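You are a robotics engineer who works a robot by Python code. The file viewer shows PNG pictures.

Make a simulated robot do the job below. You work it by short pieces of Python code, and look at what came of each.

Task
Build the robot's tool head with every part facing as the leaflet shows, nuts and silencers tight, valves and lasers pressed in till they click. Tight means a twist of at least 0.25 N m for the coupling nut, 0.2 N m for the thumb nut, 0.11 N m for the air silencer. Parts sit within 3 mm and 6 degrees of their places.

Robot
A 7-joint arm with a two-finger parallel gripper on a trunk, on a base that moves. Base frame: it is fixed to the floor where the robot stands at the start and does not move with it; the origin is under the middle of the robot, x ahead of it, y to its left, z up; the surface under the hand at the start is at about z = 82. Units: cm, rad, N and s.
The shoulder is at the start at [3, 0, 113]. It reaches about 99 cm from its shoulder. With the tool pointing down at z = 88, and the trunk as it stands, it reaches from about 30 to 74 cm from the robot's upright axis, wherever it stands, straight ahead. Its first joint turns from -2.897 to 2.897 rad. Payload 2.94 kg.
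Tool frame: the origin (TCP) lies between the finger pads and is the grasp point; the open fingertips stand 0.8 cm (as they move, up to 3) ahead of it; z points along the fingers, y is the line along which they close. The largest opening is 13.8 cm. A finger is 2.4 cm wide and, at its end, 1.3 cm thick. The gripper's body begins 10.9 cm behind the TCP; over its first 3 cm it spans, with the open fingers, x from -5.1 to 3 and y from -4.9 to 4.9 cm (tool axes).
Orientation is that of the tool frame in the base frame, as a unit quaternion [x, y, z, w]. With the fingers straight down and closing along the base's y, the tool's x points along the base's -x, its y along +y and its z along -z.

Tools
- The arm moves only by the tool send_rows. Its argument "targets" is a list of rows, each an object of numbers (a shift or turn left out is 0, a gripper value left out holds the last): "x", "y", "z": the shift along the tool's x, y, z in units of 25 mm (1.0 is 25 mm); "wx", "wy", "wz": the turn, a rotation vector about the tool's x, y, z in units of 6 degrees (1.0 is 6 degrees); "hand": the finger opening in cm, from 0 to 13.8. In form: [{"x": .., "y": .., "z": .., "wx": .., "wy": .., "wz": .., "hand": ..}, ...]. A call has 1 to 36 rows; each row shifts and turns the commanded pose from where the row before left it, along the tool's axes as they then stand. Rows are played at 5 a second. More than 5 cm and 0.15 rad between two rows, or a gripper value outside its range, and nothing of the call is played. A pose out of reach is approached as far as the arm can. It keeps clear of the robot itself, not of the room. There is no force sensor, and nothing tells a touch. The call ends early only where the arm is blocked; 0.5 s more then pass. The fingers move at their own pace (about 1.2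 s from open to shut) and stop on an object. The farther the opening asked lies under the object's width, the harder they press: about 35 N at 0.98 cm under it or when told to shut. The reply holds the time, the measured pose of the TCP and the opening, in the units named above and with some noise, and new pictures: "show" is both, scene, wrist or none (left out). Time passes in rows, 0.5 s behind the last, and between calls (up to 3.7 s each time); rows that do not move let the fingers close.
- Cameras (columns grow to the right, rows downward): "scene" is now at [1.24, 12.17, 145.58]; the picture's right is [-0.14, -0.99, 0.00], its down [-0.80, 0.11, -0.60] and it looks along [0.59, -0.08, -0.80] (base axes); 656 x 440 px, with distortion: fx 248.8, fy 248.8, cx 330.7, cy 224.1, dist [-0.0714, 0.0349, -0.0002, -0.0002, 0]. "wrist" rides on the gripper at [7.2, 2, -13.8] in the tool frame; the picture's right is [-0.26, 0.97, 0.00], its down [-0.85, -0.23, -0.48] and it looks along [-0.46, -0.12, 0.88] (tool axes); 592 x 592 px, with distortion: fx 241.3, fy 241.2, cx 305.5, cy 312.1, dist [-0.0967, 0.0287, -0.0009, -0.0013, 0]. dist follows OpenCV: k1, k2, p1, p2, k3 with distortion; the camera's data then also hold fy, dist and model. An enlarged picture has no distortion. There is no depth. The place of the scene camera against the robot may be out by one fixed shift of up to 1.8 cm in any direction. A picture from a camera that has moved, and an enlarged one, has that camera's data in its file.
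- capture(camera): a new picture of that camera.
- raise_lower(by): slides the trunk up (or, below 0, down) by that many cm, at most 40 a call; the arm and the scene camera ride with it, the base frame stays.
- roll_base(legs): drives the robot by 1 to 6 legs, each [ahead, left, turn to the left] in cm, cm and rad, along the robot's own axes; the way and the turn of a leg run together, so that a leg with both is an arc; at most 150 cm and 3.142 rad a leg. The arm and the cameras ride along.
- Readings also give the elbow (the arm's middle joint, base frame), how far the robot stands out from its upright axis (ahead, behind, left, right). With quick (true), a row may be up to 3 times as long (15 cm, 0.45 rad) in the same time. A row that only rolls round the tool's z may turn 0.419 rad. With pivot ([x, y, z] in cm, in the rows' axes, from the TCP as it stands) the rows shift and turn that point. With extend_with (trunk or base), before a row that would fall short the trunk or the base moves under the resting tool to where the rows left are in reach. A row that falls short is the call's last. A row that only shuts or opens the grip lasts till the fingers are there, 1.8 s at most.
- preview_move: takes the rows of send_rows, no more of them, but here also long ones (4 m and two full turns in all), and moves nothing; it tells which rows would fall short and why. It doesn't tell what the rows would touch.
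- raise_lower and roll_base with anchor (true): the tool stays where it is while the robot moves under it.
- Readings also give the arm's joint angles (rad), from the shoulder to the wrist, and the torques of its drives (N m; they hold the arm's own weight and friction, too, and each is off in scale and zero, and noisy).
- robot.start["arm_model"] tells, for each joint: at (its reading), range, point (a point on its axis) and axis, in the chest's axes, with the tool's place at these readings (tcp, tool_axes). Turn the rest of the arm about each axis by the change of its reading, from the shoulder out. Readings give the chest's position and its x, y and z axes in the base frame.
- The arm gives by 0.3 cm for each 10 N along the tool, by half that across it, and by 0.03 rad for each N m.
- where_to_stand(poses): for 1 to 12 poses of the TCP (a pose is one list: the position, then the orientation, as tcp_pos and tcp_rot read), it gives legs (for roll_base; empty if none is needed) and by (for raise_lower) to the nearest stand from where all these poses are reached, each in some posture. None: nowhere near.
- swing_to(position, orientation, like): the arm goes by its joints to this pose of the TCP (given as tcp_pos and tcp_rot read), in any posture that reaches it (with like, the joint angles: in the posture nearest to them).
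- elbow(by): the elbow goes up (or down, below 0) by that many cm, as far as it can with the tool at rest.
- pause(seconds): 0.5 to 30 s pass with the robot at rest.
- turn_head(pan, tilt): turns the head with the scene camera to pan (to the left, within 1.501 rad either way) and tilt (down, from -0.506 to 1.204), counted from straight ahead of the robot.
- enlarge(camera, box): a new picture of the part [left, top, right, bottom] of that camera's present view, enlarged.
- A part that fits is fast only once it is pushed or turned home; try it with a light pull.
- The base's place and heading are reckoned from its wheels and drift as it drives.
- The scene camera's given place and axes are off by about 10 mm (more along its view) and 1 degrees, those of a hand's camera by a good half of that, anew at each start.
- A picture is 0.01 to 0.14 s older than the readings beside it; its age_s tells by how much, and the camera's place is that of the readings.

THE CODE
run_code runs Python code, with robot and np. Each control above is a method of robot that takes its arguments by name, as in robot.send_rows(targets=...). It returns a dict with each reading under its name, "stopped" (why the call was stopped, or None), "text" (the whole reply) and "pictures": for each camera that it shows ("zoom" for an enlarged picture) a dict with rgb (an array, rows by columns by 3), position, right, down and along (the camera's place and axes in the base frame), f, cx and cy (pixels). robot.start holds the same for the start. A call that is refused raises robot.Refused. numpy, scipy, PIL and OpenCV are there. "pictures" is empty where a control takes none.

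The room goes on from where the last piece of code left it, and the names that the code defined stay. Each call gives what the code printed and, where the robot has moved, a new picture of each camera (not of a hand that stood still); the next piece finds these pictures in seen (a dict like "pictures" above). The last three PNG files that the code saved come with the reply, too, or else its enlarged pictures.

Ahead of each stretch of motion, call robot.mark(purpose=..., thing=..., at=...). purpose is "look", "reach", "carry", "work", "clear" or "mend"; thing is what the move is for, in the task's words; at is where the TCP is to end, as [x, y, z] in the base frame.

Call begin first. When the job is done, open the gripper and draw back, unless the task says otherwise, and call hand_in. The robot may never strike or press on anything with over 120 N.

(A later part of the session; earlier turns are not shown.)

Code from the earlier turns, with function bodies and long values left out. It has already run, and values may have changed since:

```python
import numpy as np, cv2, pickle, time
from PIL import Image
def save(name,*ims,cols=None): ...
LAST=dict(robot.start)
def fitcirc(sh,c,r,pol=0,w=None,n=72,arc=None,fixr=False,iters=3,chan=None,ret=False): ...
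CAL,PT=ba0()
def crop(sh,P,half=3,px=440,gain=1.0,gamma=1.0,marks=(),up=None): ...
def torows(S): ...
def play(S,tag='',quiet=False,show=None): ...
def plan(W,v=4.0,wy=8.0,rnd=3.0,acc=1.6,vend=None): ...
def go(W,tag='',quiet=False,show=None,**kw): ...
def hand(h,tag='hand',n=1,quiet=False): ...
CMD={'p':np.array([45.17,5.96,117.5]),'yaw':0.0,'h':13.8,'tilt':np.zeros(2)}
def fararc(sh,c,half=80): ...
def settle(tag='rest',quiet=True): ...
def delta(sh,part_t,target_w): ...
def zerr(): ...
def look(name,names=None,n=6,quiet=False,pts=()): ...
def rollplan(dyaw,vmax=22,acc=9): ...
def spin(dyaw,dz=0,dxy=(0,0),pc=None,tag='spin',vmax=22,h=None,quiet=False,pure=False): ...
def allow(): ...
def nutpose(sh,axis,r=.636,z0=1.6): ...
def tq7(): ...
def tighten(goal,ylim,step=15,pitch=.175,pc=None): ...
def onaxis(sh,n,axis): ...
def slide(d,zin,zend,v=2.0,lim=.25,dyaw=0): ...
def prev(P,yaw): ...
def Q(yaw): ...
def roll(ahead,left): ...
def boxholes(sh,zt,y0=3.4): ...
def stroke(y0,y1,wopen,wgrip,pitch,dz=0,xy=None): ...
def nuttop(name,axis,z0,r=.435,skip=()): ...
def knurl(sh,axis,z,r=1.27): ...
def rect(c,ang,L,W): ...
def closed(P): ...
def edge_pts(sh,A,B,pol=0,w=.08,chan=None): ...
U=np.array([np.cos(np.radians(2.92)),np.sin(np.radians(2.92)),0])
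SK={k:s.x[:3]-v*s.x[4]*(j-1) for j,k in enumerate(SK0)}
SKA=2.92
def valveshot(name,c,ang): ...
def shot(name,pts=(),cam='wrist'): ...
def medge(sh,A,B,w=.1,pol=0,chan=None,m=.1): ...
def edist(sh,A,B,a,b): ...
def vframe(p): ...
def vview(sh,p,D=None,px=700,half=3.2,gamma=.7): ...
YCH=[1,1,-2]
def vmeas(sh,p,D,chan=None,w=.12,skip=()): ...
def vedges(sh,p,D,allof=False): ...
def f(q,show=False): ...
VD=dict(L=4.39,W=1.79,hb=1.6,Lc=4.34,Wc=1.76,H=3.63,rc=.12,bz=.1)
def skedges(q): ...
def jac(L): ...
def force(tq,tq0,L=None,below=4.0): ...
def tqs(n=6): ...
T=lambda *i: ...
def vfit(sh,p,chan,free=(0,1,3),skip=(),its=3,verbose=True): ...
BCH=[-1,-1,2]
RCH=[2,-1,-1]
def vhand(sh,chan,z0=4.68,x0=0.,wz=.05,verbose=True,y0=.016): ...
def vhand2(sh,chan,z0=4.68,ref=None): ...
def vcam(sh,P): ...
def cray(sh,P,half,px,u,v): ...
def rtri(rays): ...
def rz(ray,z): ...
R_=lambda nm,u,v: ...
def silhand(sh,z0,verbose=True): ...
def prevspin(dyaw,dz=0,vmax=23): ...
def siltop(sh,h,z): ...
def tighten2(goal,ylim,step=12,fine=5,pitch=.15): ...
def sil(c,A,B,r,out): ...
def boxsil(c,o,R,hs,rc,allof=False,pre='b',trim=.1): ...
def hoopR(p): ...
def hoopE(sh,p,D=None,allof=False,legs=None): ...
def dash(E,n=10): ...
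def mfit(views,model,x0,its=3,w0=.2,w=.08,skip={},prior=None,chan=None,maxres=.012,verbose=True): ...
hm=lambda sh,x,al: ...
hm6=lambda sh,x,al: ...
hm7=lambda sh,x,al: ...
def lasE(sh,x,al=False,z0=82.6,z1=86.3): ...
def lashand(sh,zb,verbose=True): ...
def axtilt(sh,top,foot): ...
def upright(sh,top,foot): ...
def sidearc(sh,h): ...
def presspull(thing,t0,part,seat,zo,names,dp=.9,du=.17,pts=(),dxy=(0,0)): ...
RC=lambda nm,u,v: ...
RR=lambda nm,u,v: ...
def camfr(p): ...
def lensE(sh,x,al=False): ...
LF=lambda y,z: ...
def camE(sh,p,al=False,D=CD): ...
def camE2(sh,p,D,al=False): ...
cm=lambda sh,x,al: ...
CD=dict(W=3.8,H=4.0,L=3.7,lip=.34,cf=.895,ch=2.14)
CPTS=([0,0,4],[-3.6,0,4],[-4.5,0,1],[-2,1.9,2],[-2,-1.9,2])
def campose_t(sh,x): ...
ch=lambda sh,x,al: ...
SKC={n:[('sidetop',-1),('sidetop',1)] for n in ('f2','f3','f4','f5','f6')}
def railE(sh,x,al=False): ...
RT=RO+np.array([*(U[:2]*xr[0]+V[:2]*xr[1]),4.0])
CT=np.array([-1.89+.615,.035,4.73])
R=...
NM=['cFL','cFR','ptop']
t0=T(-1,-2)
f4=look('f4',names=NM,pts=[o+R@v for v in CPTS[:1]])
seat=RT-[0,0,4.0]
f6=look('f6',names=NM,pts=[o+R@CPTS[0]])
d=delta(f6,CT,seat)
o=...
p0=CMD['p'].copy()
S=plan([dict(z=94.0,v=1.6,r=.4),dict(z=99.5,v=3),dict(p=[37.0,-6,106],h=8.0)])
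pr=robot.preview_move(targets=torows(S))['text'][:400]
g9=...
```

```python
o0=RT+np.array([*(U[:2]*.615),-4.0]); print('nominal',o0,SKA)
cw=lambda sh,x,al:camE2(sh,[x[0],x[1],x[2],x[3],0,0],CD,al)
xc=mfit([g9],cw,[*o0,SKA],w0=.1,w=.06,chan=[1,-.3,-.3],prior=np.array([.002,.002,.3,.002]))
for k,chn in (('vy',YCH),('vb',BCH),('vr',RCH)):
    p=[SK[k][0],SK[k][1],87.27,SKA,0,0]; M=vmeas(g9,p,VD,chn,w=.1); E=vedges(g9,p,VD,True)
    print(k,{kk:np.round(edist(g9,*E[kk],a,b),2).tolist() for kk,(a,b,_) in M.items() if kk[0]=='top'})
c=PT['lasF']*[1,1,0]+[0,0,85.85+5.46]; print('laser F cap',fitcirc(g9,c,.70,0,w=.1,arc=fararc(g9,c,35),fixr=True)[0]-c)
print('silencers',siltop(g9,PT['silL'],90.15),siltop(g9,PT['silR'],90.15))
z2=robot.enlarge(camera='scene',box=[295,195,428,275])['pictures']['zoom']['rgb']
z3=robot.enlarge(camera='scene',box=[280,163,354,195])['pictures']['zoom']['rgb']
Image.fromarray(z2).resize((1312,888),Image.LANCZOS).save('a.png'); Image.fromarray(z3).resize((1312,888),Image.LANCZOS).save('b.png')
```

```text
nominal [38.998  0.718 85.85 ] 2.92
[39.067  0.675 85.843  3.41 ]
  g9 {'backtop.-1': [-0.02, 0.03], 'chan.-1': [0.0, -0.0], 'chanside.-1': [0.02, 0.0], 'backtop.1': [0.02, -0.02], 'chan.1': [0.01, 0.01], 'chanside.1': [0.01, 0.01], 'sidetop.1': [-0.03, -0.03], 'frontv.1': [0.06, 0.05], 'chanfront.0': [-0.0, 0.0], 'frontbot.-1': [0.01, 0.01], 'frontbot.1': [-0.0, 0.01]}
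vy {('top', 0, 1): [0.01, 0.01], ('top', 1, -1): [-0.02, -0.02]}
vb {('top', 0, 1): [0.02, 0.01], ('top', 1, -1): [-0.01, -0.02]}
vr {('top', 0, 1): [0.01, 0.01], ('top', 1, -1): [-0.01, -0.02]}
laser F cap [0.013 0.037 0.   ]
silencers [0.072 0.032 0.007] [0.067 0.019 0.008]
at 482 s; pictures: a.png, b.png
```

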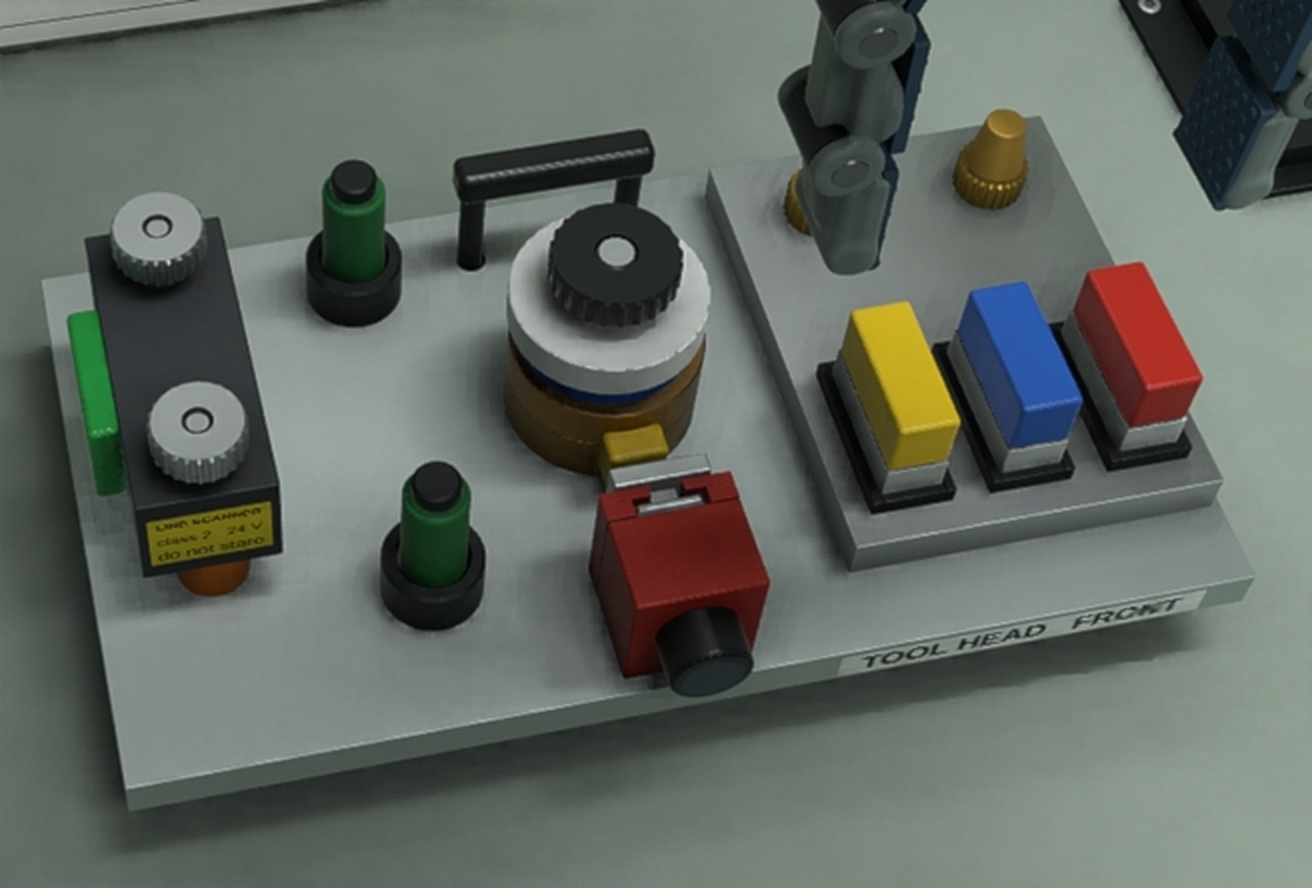

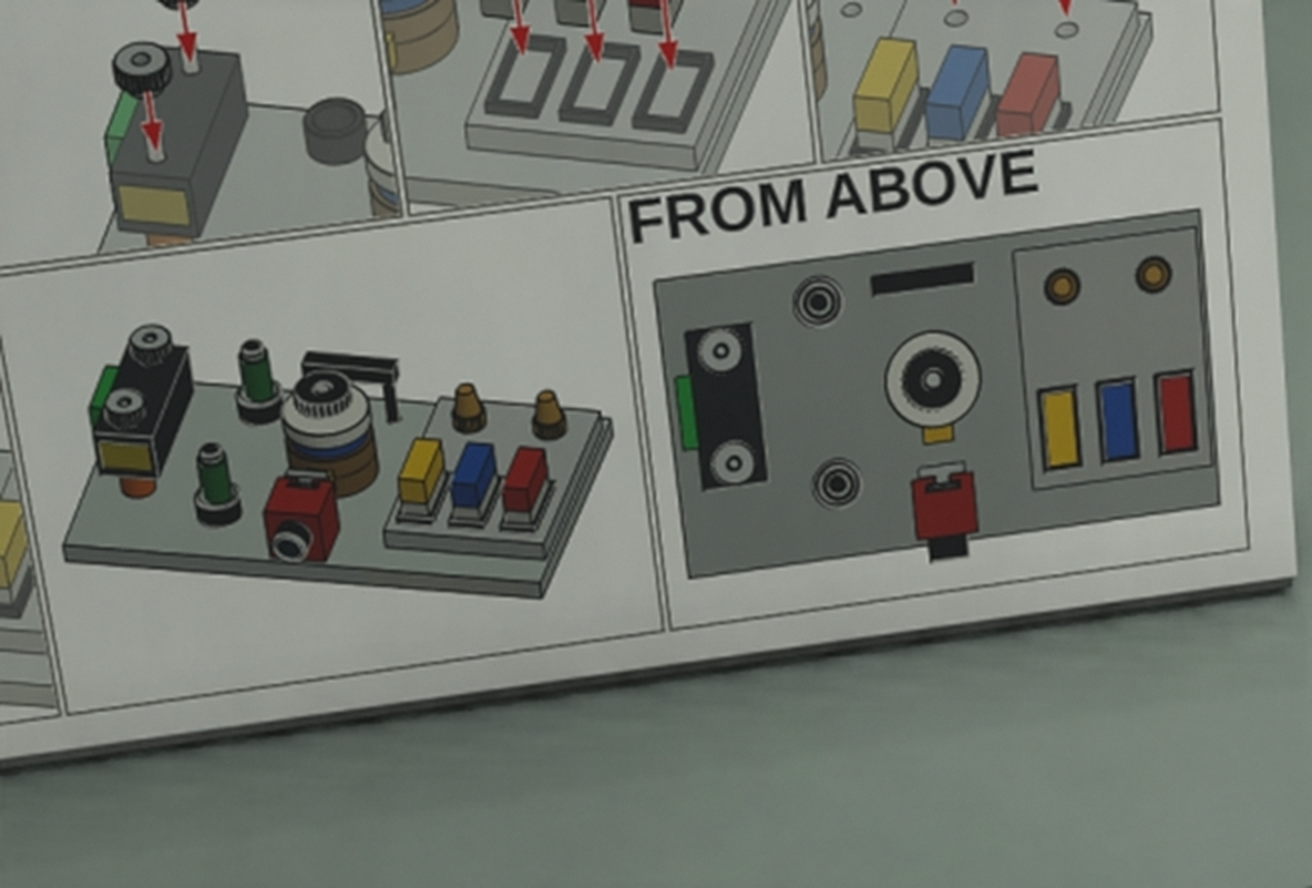

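Request:
hand_in()

```text
Handed in.
```

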